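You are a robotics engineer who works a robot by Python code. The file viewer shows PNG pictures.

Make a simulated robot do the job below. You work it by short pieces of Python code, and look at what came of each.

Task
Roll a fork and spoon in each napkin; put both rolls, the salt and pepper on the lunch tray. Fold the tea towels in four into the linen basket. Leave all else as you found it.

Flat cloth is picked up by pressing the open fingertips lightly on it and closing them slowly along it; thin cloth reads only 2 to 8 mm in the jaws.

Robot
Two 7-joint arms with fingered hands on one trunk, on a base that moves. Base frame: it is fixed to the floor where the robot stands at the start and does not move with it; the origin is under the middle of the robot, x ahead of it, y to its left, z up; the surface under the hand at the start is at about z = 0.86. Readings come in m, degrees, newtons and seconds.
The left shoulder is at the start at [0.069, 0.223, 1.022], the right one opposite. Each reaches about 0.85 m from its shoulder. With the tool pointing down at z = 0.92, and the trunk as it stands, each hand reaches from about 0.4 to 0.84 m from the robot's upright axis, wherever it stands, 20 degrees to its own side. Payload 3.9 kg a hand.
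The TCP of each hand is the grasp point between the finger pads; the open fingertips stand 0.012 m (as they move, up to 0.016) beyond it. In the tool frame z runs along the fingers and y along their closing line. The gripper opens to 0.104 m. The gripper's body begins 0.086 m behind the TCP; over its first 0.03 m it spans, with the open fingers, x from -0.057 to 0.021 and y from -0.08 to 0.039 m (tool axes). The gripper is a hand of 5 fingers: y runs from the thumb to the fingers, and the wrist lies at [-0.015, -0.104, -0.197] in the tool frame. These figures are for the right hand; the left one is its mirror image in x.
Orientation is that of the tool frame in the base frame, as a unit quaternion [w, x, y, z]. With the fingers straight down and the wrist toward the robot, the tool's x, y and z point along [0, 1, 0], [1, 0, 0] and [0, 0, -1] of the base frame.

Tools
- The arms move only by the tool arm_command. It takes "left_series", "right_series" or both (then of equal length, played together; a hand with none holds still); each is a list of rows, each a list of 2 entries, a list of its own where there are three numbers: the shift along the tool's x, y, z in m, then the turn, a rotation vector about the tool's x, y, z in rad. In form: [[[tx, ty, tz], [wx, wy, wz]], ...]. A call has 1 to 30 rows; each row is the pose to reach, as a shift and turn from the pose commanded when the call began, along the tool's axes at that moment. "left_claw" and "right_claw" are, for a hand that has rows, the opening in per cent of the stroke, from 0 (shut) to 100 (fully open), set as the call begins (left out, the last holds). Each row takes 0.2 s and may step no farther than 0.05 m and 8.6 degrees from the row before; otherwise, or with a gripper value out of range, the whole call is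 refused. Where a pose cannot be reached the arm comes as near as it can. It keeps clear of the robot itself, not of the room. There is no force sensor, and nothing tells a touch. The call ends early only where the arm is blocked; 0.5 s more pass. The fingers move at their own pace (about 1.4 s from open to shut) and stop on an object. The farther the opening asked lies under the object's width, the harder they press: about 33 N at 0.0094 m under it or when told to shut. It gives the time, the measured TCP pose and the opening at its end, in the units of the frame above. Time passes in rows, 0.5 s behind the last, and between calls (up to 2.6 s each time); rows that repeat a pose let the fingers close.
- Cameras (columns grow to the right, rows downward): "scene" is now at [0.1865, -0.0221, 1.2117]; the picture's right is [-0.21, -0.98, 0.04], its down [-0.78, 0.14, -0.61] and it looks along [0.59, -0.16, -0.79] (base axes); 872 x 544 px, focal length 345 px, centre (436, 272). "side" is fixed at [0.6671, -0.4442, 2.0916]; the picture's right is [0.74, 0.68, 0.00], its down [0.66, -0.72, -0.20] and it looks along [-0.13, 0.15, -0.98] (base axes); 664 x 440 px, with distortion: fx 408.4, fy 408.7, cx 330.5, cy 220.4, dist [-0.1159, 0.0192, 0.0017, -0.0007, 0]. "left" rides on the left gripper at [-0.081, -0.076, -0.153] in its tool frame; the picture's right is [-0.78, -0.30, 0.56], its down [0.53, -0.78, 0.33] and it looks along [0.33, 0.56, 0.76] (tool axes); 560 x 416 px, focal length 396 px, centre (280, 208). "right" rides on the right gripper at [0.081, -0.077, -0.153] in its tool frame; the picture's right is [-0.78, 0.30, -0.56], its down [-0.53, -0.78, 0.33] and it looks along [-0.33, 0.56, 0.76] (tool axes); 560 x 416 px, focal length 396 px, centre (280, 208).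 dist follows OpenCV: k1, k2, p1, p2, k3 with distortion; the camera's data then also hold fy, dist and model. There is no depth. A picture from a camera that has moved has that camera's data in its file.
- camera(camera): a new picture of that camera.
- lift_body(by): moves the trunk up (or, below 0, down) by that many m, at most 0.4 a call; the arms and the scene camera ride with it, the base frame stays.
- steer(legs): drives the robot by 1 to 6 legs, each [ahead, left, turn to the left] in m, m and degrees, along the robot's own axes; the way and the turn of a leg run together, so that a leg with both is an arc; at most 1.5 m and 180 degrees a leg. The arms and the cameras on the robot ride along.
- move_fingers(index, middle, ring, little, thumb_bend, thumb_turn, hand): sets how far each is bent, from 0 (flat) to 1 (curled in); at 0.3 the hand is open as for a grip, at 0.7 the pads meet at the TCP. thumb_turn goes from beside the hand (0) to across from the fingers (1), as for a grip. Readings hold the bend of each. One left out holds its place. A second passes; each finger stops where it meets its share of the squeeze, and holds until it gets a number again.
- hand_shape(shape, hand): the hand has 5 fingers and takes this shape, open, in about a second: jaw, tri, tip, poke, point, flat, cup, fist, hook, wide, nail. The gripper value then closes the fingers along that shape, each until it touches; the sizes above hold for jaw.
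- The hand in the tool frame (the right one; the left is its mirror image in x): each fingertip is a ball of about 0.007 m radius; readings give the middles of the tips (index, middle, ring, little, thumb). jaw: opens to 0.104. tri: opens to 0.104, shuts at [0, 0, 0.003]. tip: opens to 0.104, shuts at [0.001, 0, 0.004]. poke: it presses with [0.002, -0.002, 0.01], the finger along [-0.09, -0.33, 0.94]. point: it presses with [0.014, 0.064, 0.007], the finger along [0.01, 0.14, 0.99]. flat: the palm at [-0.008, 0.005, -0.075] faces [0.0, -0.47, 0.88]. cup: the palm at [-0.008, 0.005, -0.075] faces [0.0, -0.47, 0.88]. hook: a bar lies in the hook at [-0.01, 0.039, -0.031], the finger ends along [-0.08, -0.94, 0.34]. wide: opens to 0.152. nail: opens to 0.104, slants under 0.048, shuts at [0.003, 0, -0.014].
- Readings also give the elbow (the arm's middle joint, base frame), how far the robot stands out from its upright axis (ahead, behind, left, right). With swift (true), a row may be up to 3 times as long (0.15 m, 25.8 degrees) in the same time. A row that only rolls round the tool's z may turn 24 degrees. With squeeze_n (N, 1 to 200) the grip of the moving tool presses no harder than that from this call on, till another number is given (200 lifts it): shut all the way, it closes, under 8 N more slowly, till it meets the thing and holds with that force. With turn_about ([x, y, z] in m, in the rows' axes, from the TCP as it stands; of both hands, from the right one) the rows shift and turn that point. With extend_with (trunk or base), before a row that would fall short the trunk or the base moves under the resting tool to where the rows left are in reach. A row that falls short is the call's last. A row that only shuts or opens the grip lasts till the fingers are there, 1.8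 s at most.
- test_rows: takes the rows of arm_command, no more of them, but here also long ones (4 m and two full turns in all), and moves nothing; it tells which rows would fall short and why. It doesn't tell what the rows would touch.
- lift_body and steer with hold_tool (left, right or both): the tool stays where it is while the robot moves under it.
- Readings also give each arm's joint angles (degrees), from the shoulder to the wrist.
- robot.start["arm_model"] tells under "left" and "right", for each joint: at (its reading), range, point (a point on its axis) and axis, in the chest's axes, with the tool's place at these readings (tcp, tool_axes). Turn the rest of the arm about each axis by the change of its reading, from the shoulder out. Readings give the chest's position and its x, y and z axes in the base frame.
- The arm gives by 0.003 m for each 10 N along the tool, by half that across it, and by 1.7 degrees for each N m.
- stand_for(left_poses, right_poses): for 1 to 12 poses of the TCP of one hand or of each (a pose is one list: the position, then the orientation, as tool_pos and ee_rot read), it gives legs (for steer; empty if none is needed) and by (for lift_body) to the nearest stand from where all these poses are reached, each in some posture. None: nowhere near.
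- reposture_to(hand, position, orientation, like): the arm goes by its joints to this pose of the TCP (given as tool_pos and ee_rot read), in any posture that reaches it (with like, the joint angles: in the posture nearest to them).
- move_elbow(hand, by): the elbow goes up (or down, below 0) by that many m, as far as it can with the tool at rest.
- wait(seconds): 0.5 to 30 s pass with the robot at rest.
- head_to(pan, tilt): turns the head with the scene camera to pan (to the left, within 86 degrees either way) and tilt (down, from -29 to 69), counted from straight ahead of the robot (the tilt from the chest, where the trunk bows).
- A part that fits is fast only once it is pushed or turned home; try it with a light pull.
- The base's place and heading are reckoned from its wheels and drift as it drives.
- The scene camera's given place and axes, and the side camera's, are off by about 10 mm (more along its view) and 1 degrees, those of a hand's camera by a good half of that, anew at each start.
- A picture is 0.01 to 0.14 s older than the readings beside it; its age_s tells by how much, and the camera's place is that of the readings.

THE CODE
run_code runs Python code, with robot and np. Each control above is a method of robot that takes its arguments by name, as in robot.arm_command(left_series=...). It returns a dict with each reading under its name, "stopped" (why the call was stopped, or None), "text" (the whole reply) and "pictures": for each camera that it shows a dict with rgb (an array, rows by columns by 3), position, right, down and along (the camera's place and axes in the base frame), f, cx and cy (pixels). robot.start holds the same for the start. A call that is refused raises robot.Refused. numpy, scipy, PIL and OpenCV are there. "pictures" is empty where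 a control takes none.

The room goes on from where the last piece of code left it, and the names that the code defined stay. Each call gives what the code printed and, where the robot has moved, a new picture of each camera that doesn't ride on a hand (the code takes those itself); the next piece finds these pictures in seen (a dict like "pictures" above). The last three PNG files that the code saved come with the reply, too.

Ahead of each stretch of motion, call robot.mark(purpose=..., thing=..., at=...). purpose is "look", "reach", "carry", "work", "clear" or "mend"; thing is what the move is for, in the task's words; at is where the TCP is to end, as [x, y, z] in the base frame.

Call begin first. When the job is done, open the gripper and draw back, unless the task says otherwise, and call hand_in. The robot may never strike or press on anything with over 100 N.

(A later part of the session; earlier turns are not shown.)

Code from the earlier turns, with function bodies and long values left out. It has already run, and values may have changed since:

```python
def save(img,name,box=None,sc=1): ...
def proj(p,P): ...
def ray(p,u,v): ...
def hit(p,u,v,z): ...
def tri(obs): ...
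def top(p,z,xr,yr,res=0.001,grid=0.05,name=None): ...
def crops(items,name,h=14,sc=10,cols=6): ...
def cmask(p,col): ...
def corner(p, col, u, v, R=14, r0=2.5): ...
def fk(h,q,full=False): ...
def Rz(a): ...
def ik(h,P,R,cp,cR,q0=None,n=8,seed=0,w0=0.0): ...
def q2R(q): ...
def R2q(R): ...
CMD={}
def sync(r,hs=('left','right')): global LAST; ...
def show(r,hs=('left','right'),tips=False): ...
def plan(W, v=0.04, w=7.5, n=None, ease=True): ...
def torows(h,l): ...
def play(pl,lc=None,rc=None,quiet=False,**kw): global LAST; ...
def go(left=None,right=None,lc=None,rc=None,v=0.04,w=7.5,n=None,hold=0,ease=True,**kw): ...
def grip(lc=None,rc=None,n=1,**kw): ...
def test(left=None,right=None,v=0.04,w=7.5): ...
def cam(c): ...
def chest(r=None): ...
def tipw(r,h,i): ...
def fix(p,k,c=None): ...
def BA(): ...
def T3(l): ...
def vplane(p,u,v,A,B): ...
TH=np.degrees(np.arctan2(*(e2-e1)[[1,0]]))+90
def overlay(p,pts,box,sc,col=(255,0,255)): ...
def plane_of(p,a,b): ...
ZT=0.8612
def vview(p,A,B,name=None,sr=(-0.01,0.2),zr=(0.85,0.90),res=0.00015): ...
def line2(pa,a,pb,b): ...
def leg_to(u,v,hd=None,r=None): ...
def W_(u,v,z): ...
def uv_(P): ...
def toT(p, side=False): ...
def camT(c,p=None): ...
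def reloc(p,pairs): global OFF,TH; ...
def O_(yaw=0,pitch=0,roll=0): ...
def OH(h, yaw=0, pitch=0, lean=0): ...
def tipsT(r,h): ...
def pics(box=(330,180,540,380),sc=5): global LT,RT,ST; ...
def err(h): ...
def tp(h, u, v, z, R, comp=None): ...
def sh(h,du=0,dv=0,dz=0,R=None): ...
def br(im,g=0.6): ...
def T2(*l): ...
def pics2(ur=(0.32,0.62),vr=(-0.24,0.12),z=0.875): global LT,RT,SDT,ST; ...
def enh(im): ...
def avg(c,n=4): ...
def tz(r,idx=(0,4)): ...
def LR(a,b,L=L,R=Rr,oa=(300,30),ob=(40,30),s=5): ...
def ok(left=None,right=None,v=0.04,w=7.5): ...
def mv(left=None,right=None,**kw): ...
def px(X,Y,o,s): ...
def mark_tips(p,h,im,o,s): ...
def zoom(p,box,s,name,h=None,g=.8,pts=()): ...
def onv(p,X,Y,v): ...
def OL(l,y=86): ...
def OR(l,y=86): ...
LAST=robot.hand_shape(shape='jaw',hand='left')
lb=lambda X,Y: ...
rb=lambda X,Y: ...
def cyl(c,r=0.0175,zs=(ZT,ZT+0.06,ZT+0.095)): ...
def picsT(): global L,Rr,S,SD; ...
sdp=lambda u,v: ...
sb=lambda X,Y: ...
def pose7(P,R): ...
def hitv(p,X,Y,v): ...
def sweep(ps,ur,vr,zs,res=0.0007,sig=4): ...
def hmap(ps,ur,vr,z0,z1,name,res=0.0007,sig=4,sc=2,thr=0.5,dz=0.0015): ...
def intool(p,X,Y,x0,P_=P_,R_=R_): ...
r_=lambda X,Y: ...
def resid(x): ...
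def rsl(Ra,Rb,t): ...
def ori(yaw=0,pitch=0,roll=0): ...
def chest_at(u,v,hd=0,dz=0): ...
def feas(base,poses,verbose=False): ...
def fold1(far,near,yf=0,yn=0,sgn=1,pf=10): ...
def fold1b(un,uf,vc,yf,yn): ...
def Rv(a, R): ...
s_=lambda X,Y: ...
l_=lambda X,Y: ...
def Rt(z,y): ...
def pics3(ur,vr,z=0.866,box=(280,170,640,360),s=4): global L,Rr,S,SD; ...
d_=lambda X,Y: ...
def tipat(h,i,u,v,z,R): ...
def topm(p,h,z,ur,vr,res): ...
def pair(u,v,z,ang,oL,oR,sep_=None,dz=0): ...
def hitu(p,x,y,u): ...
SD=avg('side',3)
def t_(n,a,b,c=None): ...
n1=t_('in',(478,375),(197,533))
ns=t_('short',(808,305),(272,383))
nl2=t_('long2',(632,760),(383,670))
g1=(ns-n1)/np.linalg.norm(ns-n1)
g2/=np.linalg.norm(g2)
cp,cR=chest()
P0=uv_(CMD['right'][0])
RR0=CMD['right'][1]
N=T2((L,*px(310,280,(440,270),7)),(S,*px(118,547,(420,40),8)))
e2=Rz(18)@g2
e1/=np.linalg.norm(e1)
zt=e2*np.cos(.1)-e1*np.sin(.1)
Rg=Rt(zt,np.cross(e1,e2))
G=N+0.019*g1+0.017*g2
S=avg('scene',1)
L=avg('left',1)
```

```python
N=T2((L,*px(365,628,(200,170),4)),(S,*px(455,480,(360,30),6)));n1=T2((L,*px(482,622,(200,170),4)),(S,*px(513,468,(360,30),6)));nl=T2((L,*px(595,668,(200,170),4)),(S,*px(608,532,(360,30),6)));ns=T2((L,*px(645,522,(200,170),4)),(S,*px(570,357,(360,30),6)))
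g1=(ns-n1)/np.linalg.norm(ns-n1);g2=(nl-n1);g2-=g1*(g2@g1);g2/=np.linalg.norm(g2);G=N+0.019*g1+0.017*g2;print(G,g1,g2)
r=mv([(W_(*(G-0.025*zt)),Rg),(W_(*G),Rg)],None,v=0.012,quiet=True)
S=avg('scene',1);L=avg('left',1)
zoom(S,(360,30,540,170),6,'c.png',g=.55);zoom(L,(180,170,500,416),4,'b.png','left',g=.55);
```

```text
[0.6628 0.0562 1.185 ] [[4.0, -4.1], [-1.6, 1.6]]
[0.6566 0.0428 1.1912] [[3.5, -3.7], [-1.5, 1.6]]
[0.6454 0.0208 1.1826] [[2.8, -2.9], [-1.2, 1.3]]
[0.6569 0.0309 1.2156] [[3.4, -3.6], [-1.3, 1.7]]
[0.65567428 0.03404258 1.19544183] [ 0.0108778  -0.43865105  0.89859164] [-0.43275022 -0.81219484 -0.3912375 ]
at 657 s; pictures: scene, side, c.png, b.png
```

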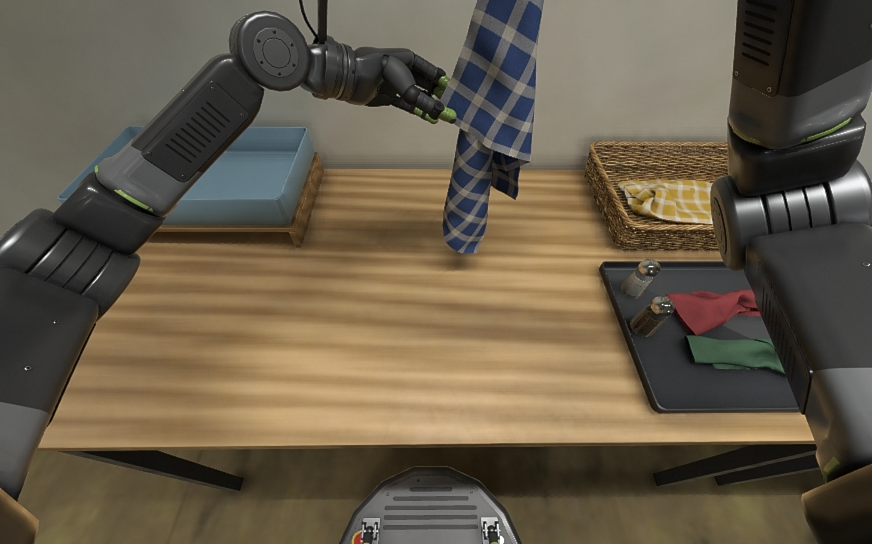

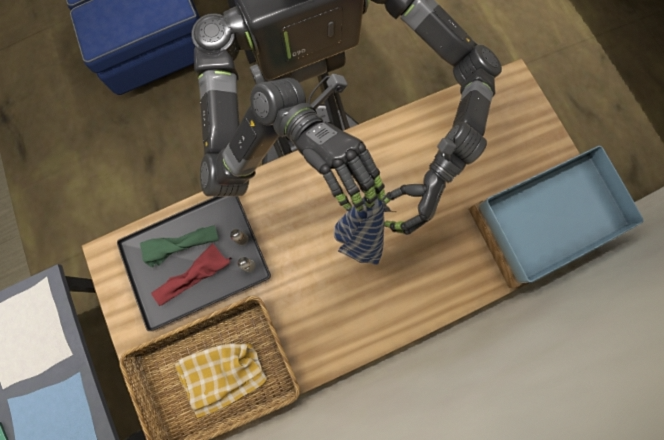

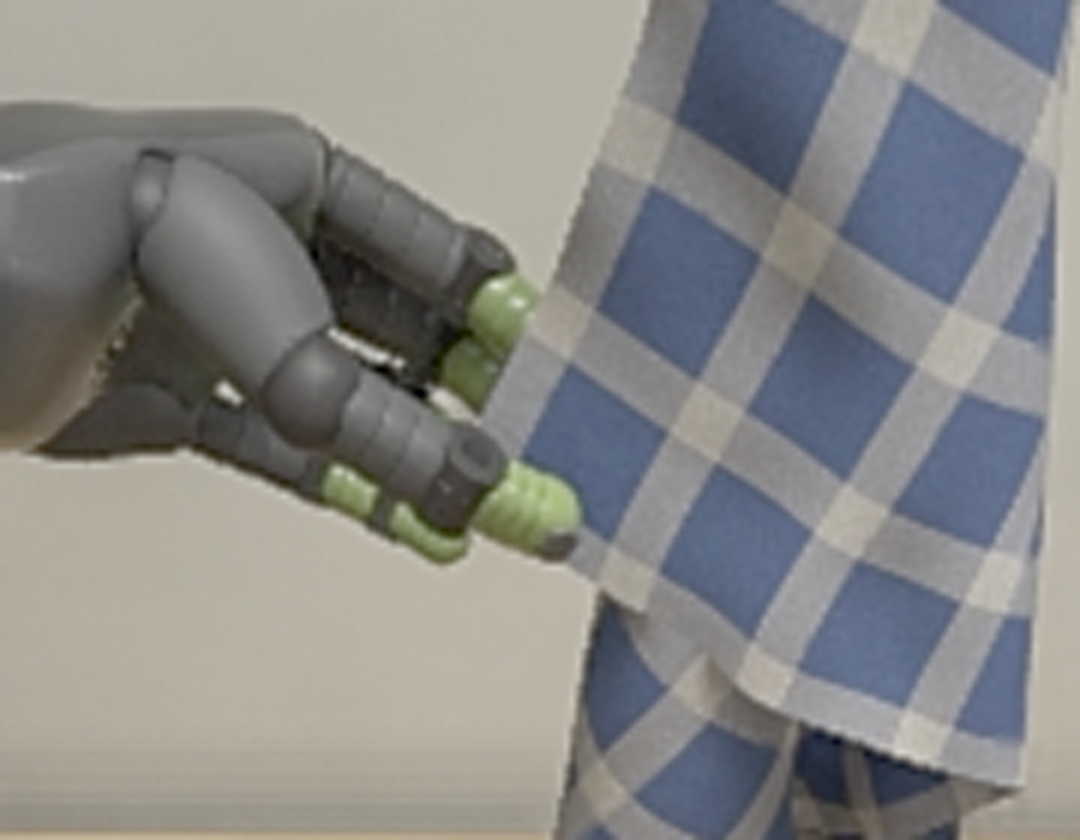

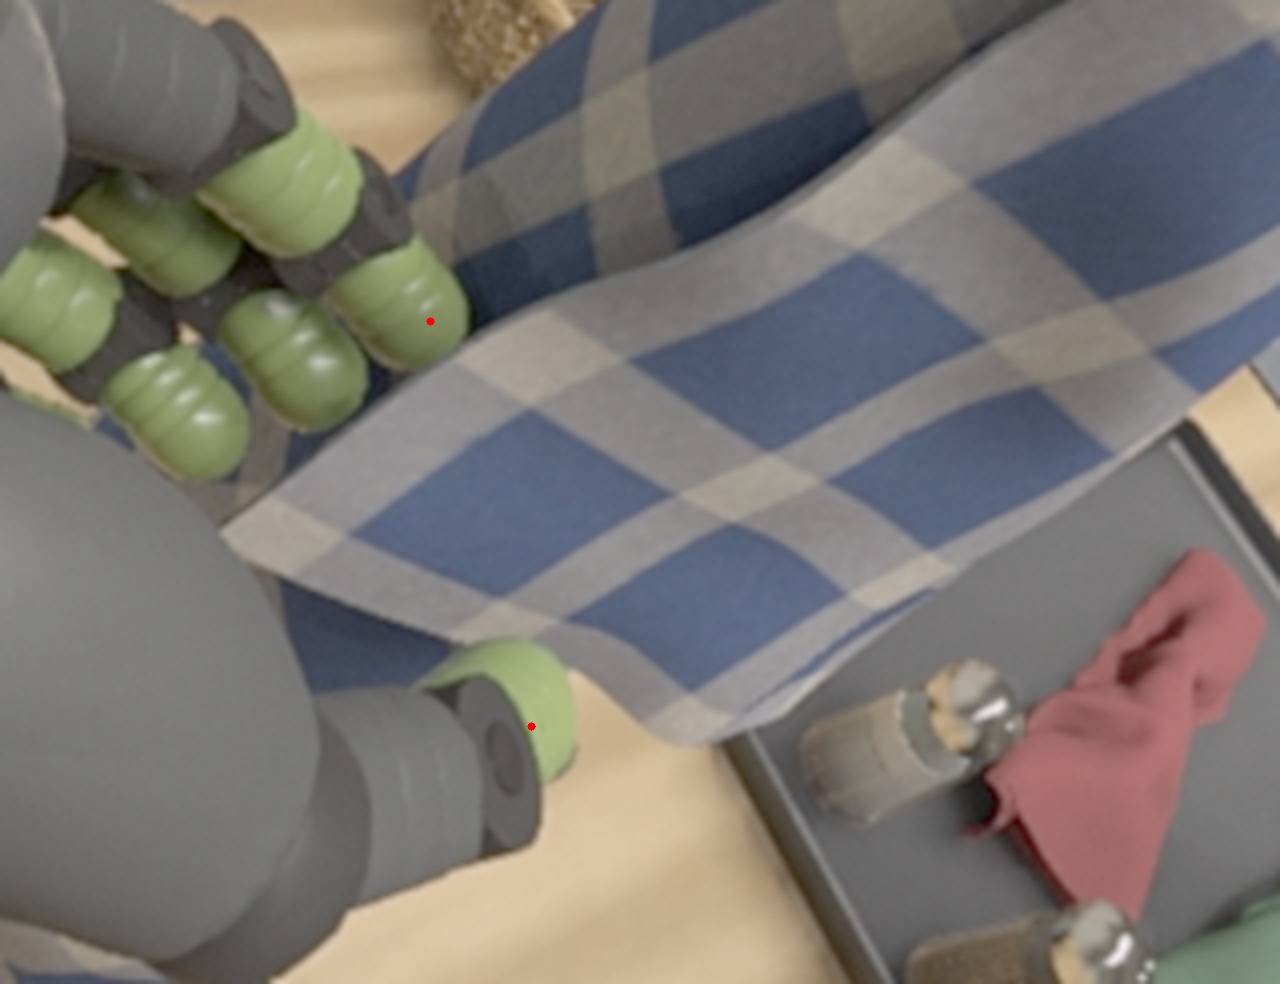

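```python
dw=-0.003*zt
r=play({'left':[sh('left',*(dw*t)) for t in(0.6,1)]},0,None,squeeze_n=20,quiet=True)
r=grip(0,None,n=1,squeeze_n=20);print(LAST['left_fingertips'],np.linalg.norm(np.array(LAST['left_tool_pos'])-LAST['right_tool_pos']))
S=avg('scene',1);L=avg('left',1)
zoom(S,(360,30,540,170),6,'c.png',g=.55);zoom(L,(180,170,500,416),4,'b.png',g=.55);
```

```text
t 658.7 stopped None
  left pos [0.6161, -0.2203, 1.1974] err mm [0.  1.3 0.6] rot err 0.2 w 0.0 bend [0.69, 0.71, 0.71, 0.71, 0.7, 1.0] q [69.8, 28.9, -51.7, 87.8, 87.0, -52.4, 58.9] elb [0.5347, 0.2374, 1.1575]
[[-0.0058, 0.0062, 0.0033], [0.0115, 0.0033, 0.0039], [0.0276, 0.0043, 0.0004], [0.0432, 0.0052, -0.011], [-0.0004, -0.0093, 0.004]] 0.2815513807460372
at 659 s; pictures: scene, side, c.png, b.png
```

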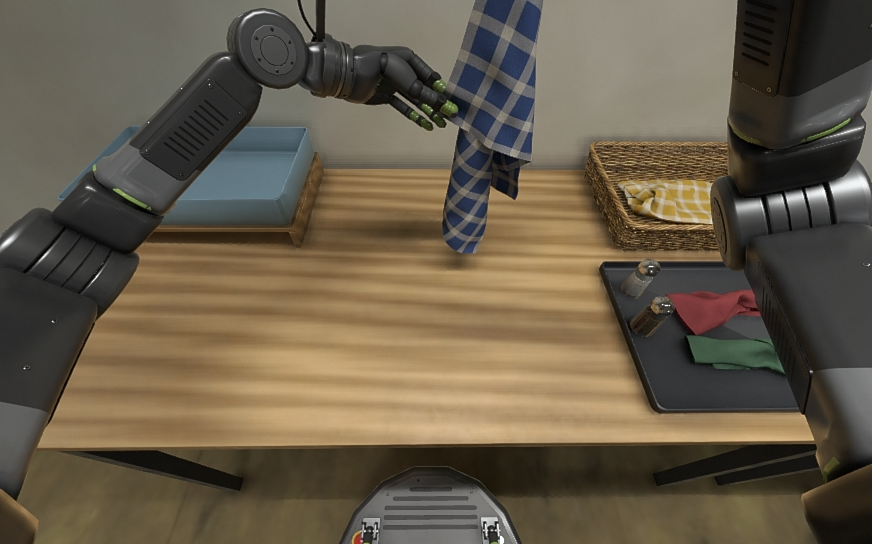

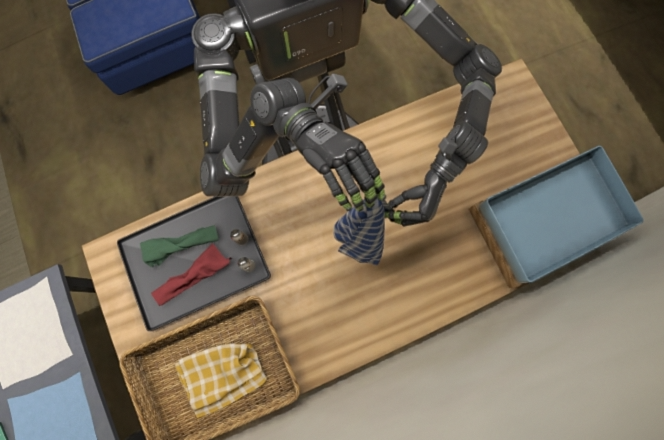

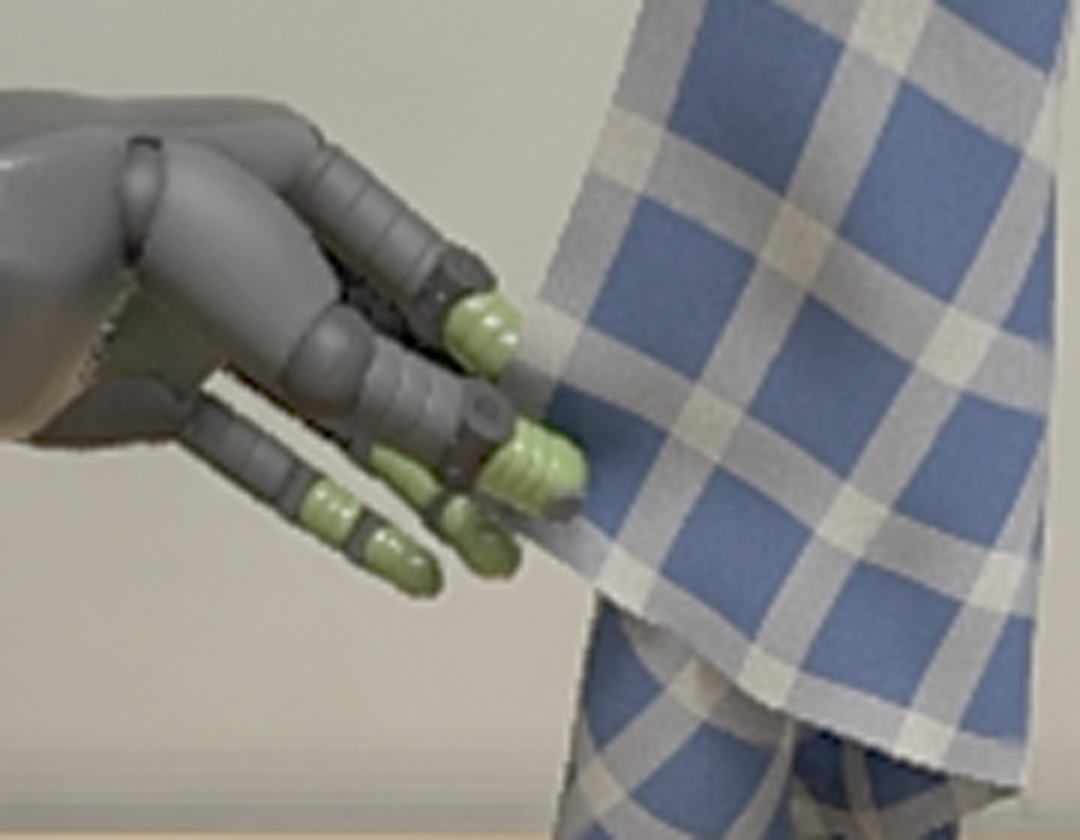

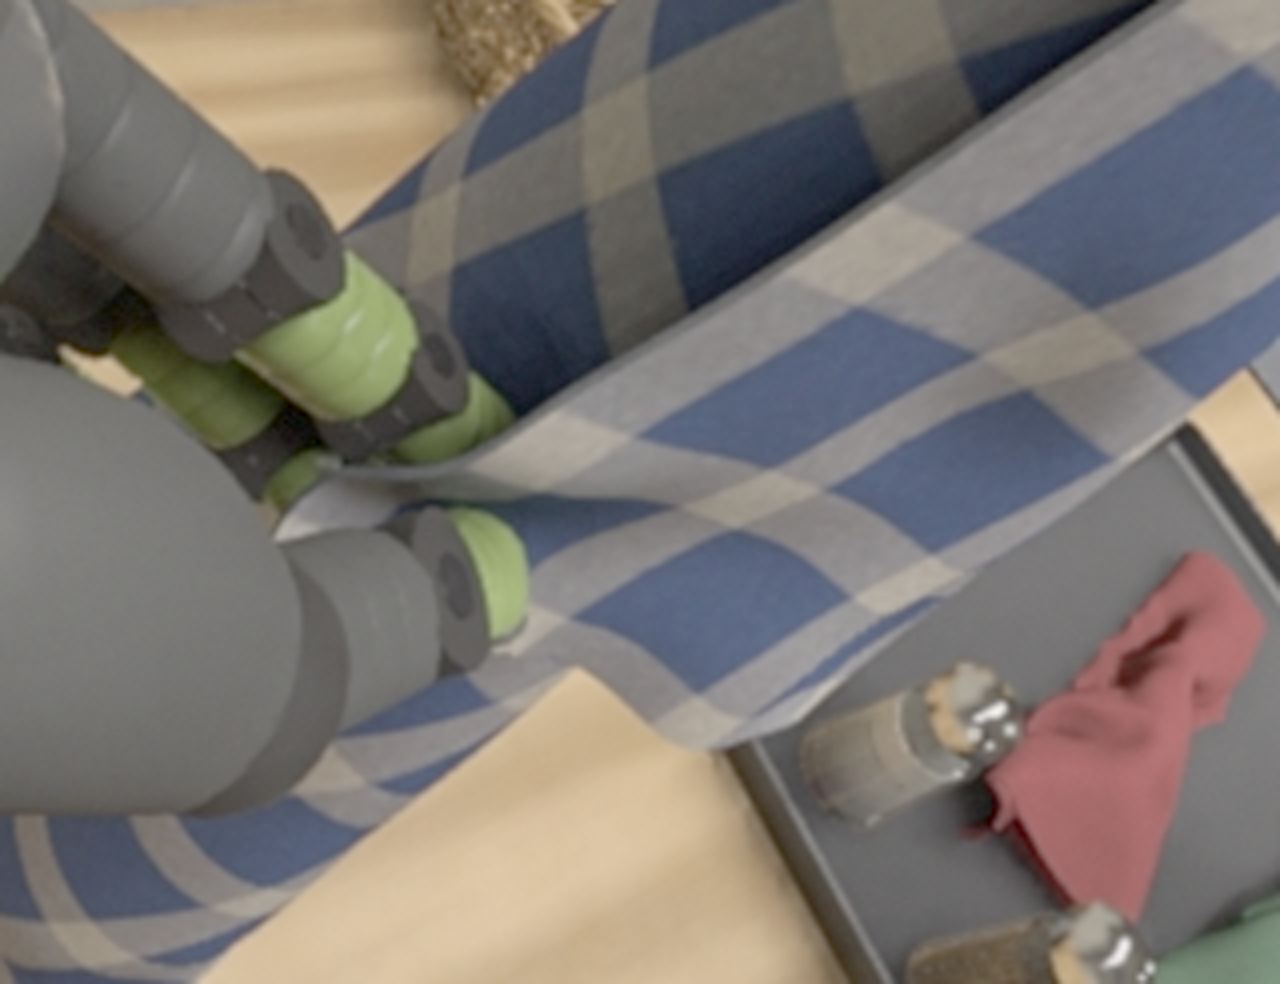

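```python
C0=uv_(CMD['left'][0]);D0=uv_(CMD['right'][0]);sp1=0.279
C1=np.array([0.55,0.19,1.36]);D1=np.array([0.55,0.19-sp1,1.36])
RL1=OH('left',8,30,-14);RR1=OH('right',8,30,-14)
WL=[];WR=[]
for t in(0.25,0.5,0.75,1):
    m=(C0+D0)/2*(1-t)+(C1+D1)/2*t+np.array([0,0,0.03*np.sin(np.pi*t)]);d_=(C0-D0)*(1-t)+(C1-D1)*t;d_*=sp1/np.linalg.norm(d_)
    WL.append((W_(*(m+d_/2)),rsl(CMD['left'][1],RL1,t)));WR.append((W_(*(m-d_/2)),rsl(CMD['right'][1],RR1,t)))
robot.mark(purpose='work',thing='blue tea towel, spread by its short edge',at=W_(*D1).tolist())
r=mv(WL,WR,v=0.018,w=5)
S=avg('scene',1);L=avg('left',1);Rr=avg('right',1);SD=avg('side',1)
save(br(S['rgb'],.6),'c.png',box=(230,0,670,360),sc=3);save(br(np.hstack([L['rgb'],Rr['rgb']]),.6),'b.png',sc=1.6);zoom(SD,(260,90,520,290),5,'a.png',g=.6);
```

```text
t 663.9 stopped None
  left pos [0.579, -0.0373, 1.361] err mm [0.1 1.4 1. ] rot err 0.2 w 0.0 bend [0.7, 0.71, 0.72, 0.72, 0.7, 1.0] q [100.1, 49.5, -51.5, 121.8, 66.2, -83.0, 62.9] elb [0.5184, 0.3515, 1.2952]
  right pos [0.4691, -0.293, 1.3591] err mm [ 0.3  2.  -0.9] rot err 0.3 w 0.0 bend [0.66, 0.71, 0.72, 0.72, 0.7, 1.0] q [82.4, 37.5, -26.0, 122.1, 57.7, -99.9, 51.2] elb [0.213, -0.4721, 1.2285]
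at 665 s; pictures: scene, side, c.png, b.png, a.png
```

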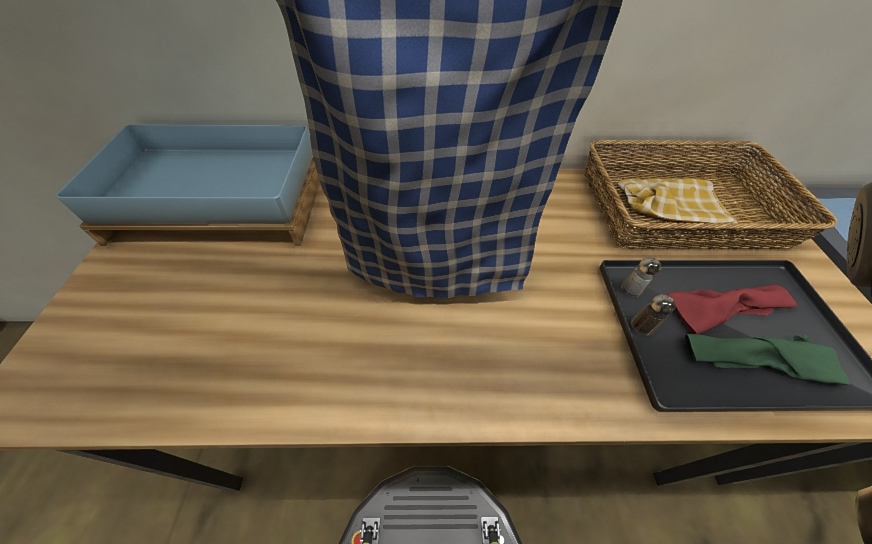

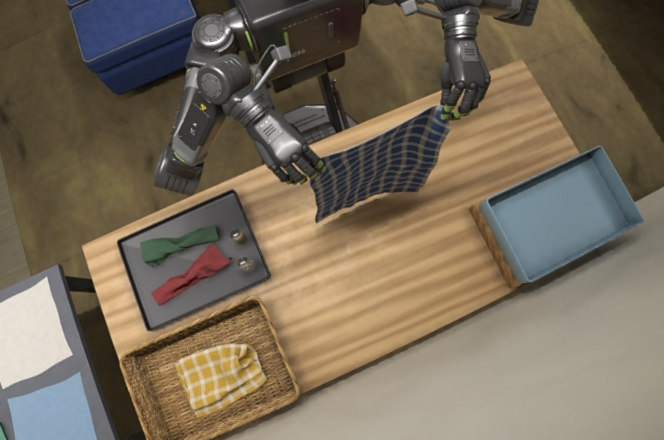

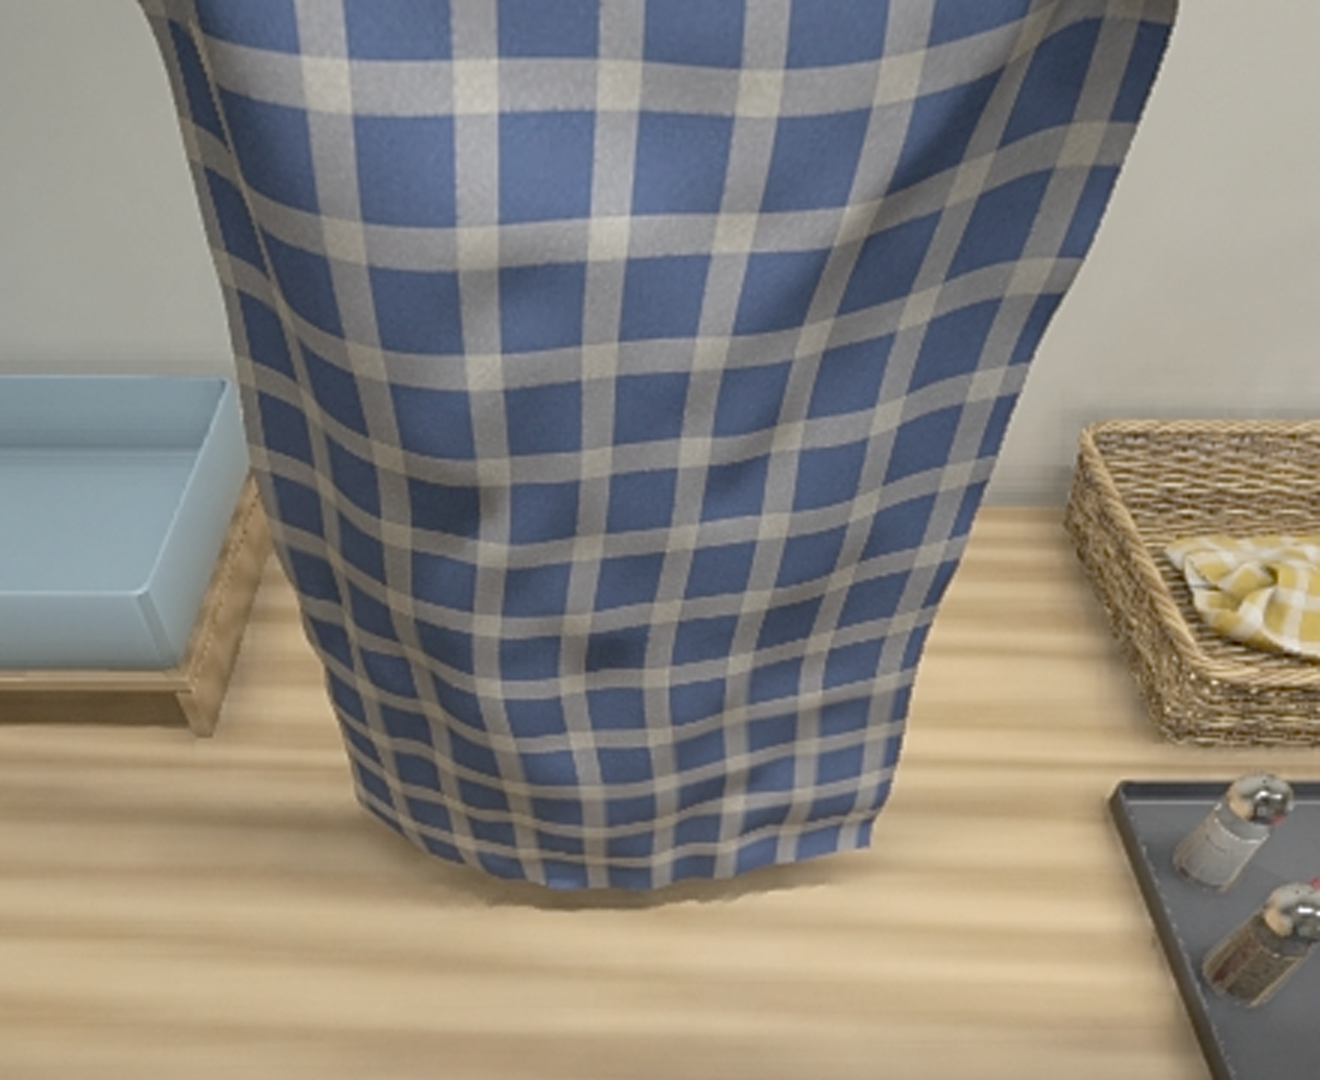

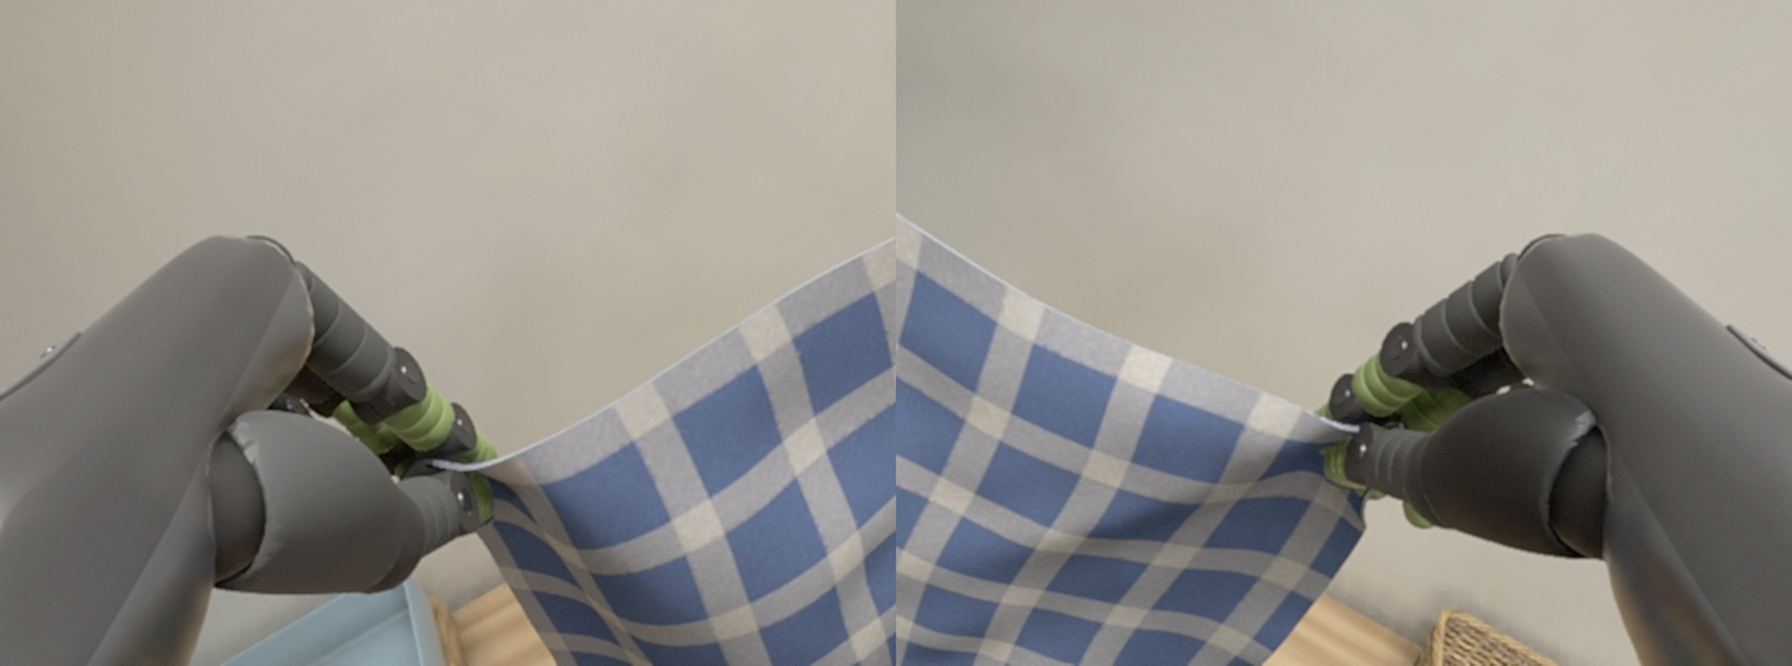

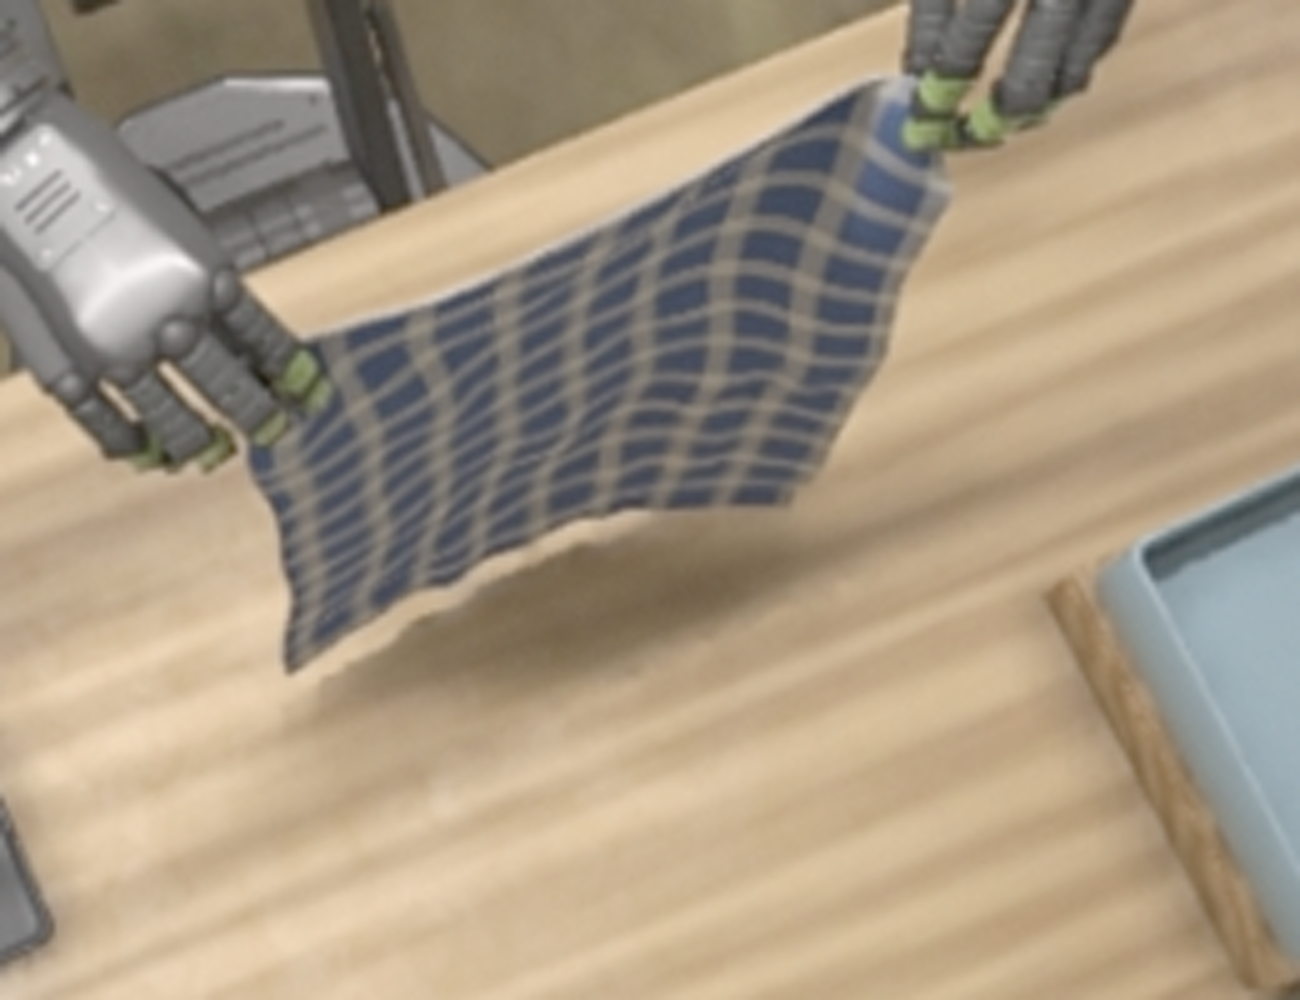

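```python
bL=T2((S,*px(360,803,(230,0),3)),(SD,*px(790,502,(260,90),5)));bR=T2((S,*px(870,848,(230,0),3)),(SD,*px(290,672,(260,90),5)));bM=T2((S,*px(600,888,(230,0),3)),(SD,*px(575,522,(260,90),5)))
Lh=1.36-(bL[2]+bR[2]+bM[2])/3;zc=ZT+Lh;print(Lh,zc)
vc=0.05
def pr(u,z,y,p,l,sp=None,ang=-90,v=None): return pair(u,vc if v is None else v,z,ang,(y,p,l),(y,p,l),sp or sp1)
PH1=[pr(0.485,zc+0.012,2,36,-14),pr(0.515,zc-0.010,2,33,-14),pr(0.565,zc-0.034,2,28,-13),pr(0.63,zc-0.078,2,22,-12),pr(0.70,zc-0.14,2,15,-11),pr(0.775,zc-0.225,2,10,-10)]
PH2=[pr(0.765,zc-0.262,2,14,-10),pr(0.70,zc-0.32,2,24,-9),pr(0.62,zc-0.385,2,35,-8),pr(0.565,ZT+0.04,2,42,-6)]
print(ok([a for a,b in PH1+PH2],[b for a,b in PH1+PH2]))
cp,cR=chest()
for h,i in(('left',0),('right',1)):
    q=LAST[h+'_joint angles']
    for w_ in PH1+PH2:
        o=ik(h,*w_[i],cp,cR,q0=q,n=1);q=o[2];print(h,uv_(w_[i][0]).round(2),round(o[0],2),round(o[1]),q.round(),uv_(o[3]).round(2))
```

```text
[0.5854 0.2118 0.9318] [[-2.2, -0.4], [-1.2, 0.6]]
[ 0.5549 -0.0967  0.9272] [[-1.7, -0.5], [-1.1, 0.0]]
[0.5376 0.0794 0.9176] [[-9.8, -2.8], [-6.0, 1.4]]
0.4344530684921917 1.2956530684921916
True
left [0.49 0.19 1.31] 0.02 0 [112.  58. -69. 144.  58. -83.  87.] [0.29 0.55 1.32]
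left [0.52 0.19 1.29] 0.0 4 [111.  58. -76. 140.  54. -78.  86.] [0.3  0.55 1.32]
left [0.57 0.19 1.26] 0.0 14 [105.  54. -77. 130.  53. -75.  80.] [0.32 0.54 1.3 ]
left [0.63 0.19 1.22] 0.0 27 [ 97.  49. -77. 117.  52. -70.  73.] [0.35 0.52 1.28]
left [0.7  0.19 1.16] 0.0 45 [ 88.  41. -75.  99.  52. -66.  62.] [0.38 0.48 1.24]
left [0.78 0.19 1.07] 0.0 53 [ 79.  30. -72.  75.  51. -59.  48.] [0.41 0.43 1.19]
left [0.77 0.19 1.03] 0.0 55 [ 71.  32. -68.  81.  41. -55.  53.] [0.39 0.44 1.16]
left [0.7  0.19 0.98] 0.0 44 [ 54.  39. -65. 100.  13. -54.  69.] [0.34 0.48 1.09]
left [0.62 0.19 0.91] 0.0 33 [ 33.  43. -66. 111. -23. -53.  87.] [0.26 0.49 1.04]
left [0.57 0.19 0.9 ] 0.0 27 [ 20.  43. -63. 117. -43. -56.  92.] [0.21 0.5  1.01]
right [ 0.49 -0.09  1.31] 0.13 0 [ 96.  60. -51. 144.  59. -87.  78.] [ 0.29 -0.44  1.28]
right [ 0.52 -0.09  1.29] 0.0 4 [102.  62. -65. 140.  56. -78.  80.] [ 0.28 -0.44  1.29]
right [ 0.57 -0.09  1.26] 0.0 13 [101.  59. -73. 131.  55. -73.  76.] [ 0.3  -0.43  1.29]
right [ 0.63 -0.09  1.22] 0.0 27 [ 95.  53. -74. 117.  53. -69.  69.] [ 0.33 -0.41  1.27]
right [ 0.7  -0.09  1.16] 0.0 45 [ 87.  44. -73.  99.  54. -65.  59.] [ 0.37 -0.37  1.24]
right [ 0.78 -0.09  1.07] 0.0 55 [ 78.  32. -70.  75.  53. -58.  45.] [ 0.4  -0.32  1.19]
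right [ 0.77 -0.09  1.03] 0.0 57 [ 70.  34. -67.  81.  43. -54.  50.] [ 0.38 -0.33  1.16]
right [ 0.7  -0.09  0.98] 0.0 43 [ 55.  43. -67. 101.  15. -51.  69.] [ 0.33 -0.37  1.11]
right [ 0.62 -0.09  0.91] 0.0 33 [ 33.  46. -65. 111. -23. -50.  89.] [ 0.25 -0.39  1.05]
right [ 0.57 -0.09  0.9 ] 0.0 27 [ 20.  47. -62. 117. -43. -54.  95.] [ 0.2  -0.39  1.03]
at 665 s; pictures: scene, side
```

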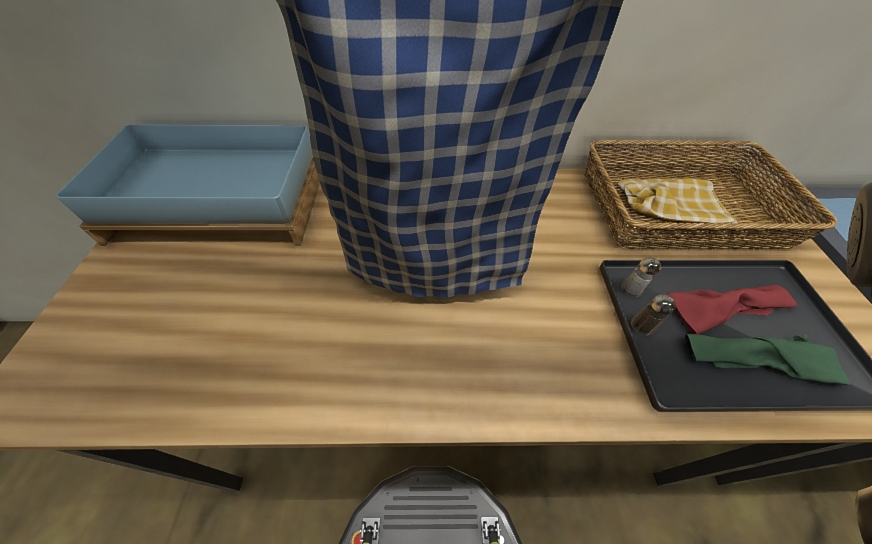

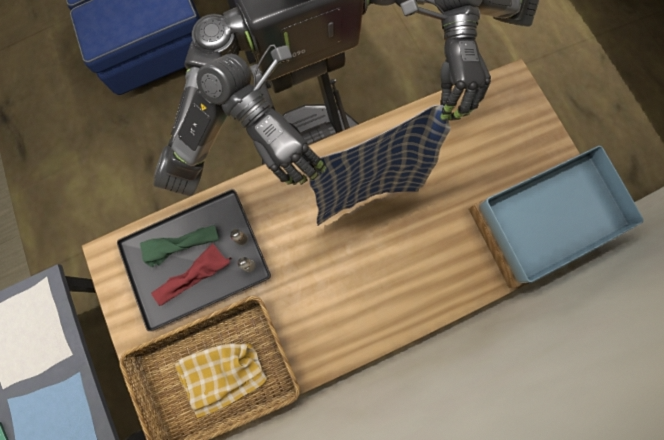

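```python
PH1=[pr(0.505,zc+0.014,2,28,-14),pr(0.535,zc-0.010,2,27,-14),pr(0.585,zc-0.034,2,25,-13),pr(0.65,zc-0.078,2,21,-12),pr(0.72,zc-0.14,2,15,-11),pr(0.79,zc-0.228,2,10,-10)]
robot.mark(purpose='work',thing='blue tea towel, first fold',at=PH1[-1][1][0].tolist())
r=mv([a for a,b in PH1],[b for a,b in PH1],v=[0.012,0.012,0.018,0.022,0.024,0.024],w=6)
pics3((0.46,0.86),(-0.18,0.27),z=0.864);save(br(S['rgb'],.6),'c.png',box=(280,60,620,360),sc=4)
```

```text
t 671.1 stopped None
  left pos [0.7983, -0.1339, 1.0678] err mm [-0.9  0.   0.1] rot err 0.1 w 0.0 bend [0.69, 0.71, 0.72, 0.72, 0.7, 1.0] q [79.4, 28.5, -72.0, 71.4, 52.4, -56.6, 46.6] elb [0.5433, 0.2323, 1.1995]
  right pos [0.6879, -0.3891, 1.0688] err mm [-1.1  1.2  1.1] rot err 0.3 w 0.0 bend [0.66, 0.71, 0.72, 0.72, 0.7, 1.0] q [69.4, 26.3, -52.6, 72.1, 44.0, -63.9, 36.8] elb [0.2531, -0.4243, 1.1515]
at 672 s; pictures: scene, side, a.png, b.png, c.png
```

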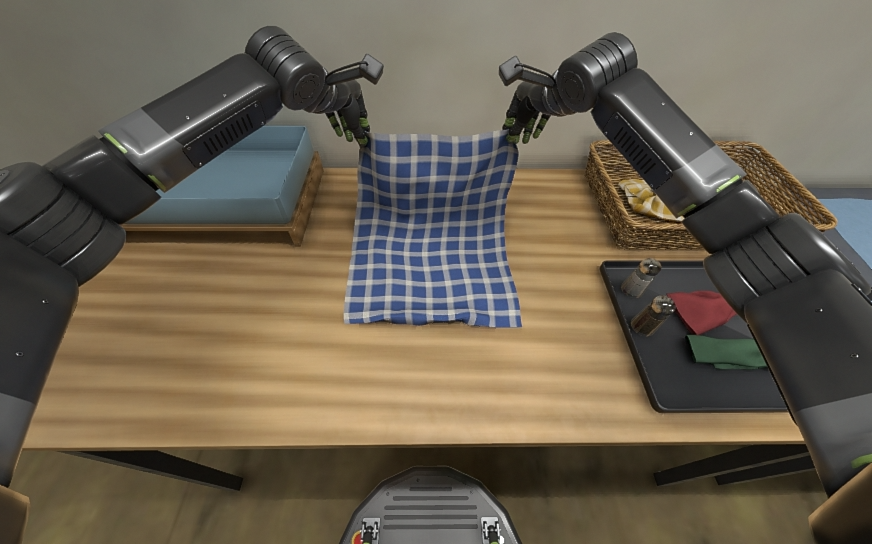

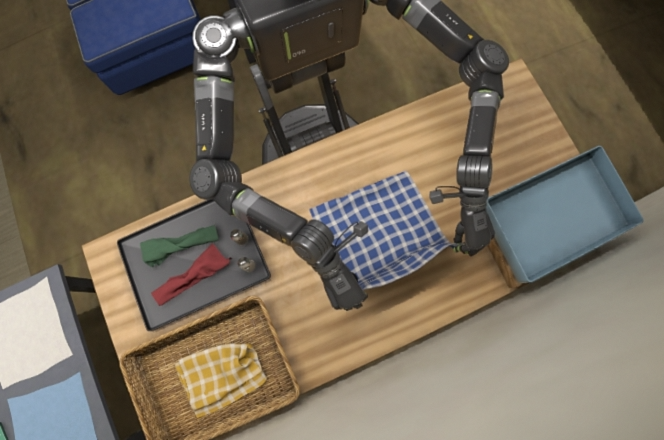

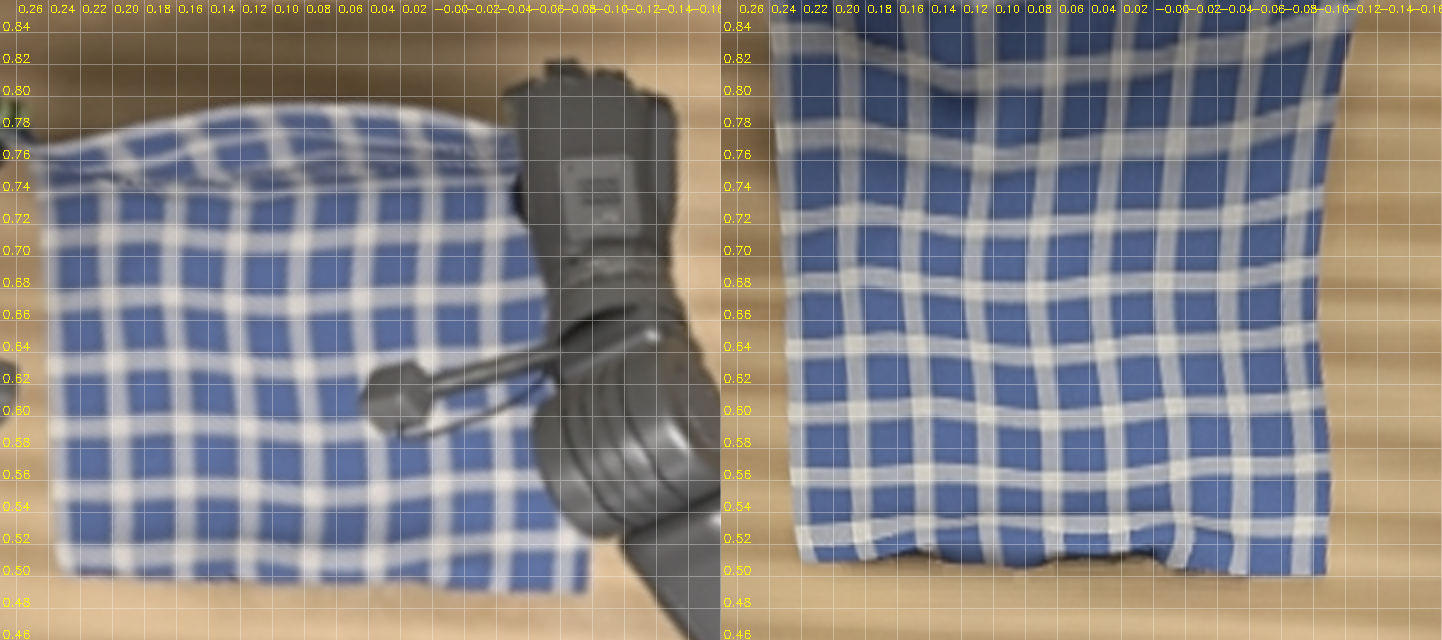

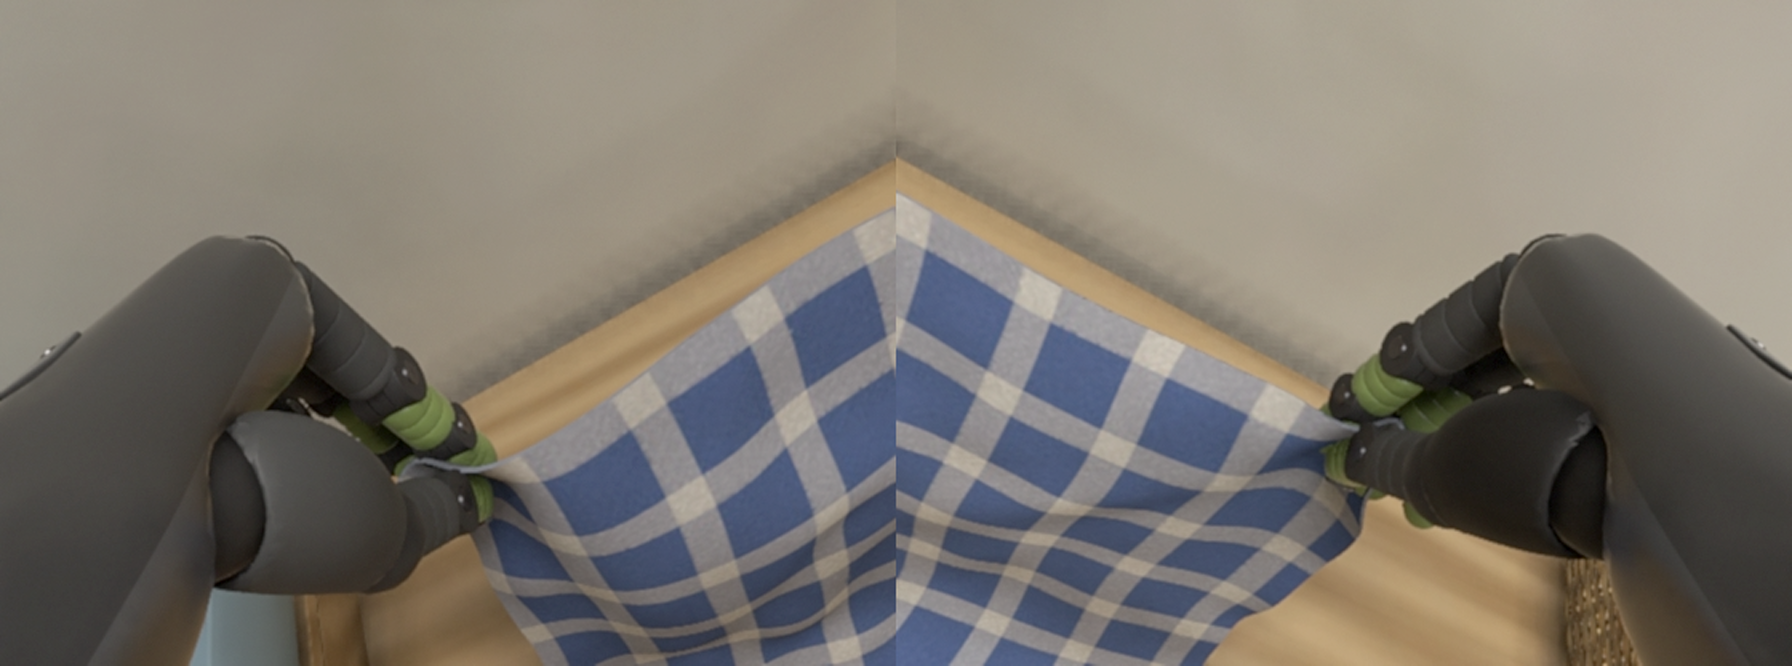

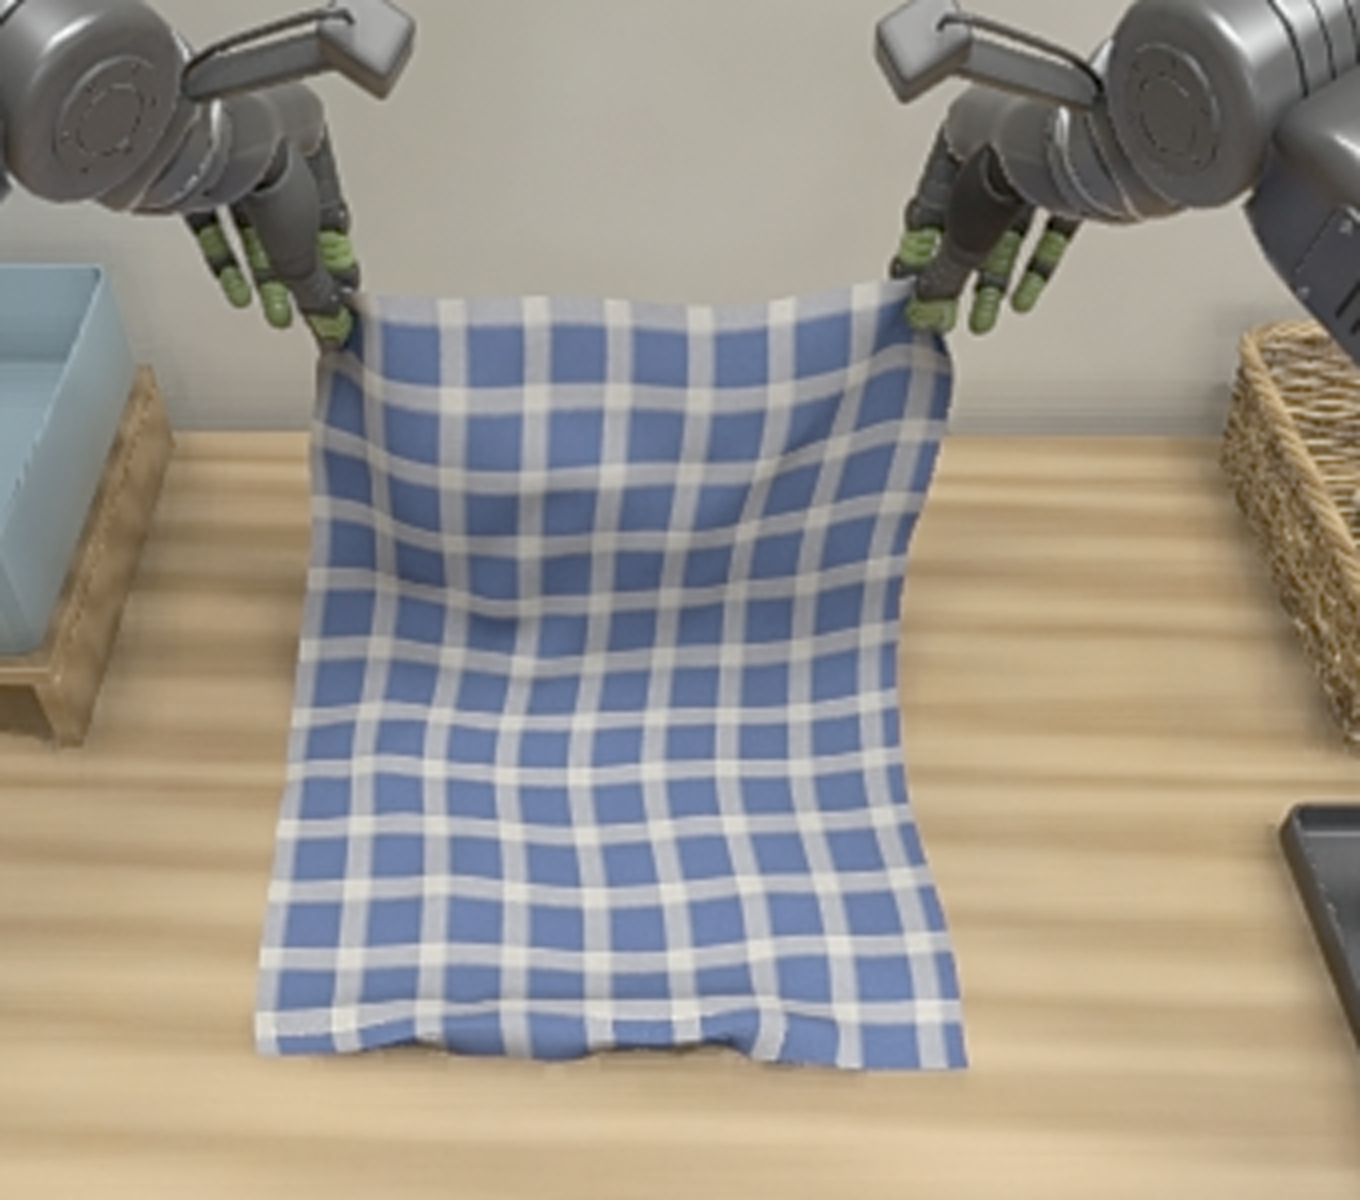

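```python
M=[pr(0.83,zc-0.232,2,14,-10)]
r=mv([a for a,b in M],[b for a,b in M],v=0.014,w=6,quiet=True)
pics3((0.46,0.86),(-0.18,0.27),z=0.864);save(br(S['rgb'],.6),'c.png',box=(320,240,550,350),sc=6)
```

```text
at 674 s; pictures: scene, side, a.png, b.png, c.png
```

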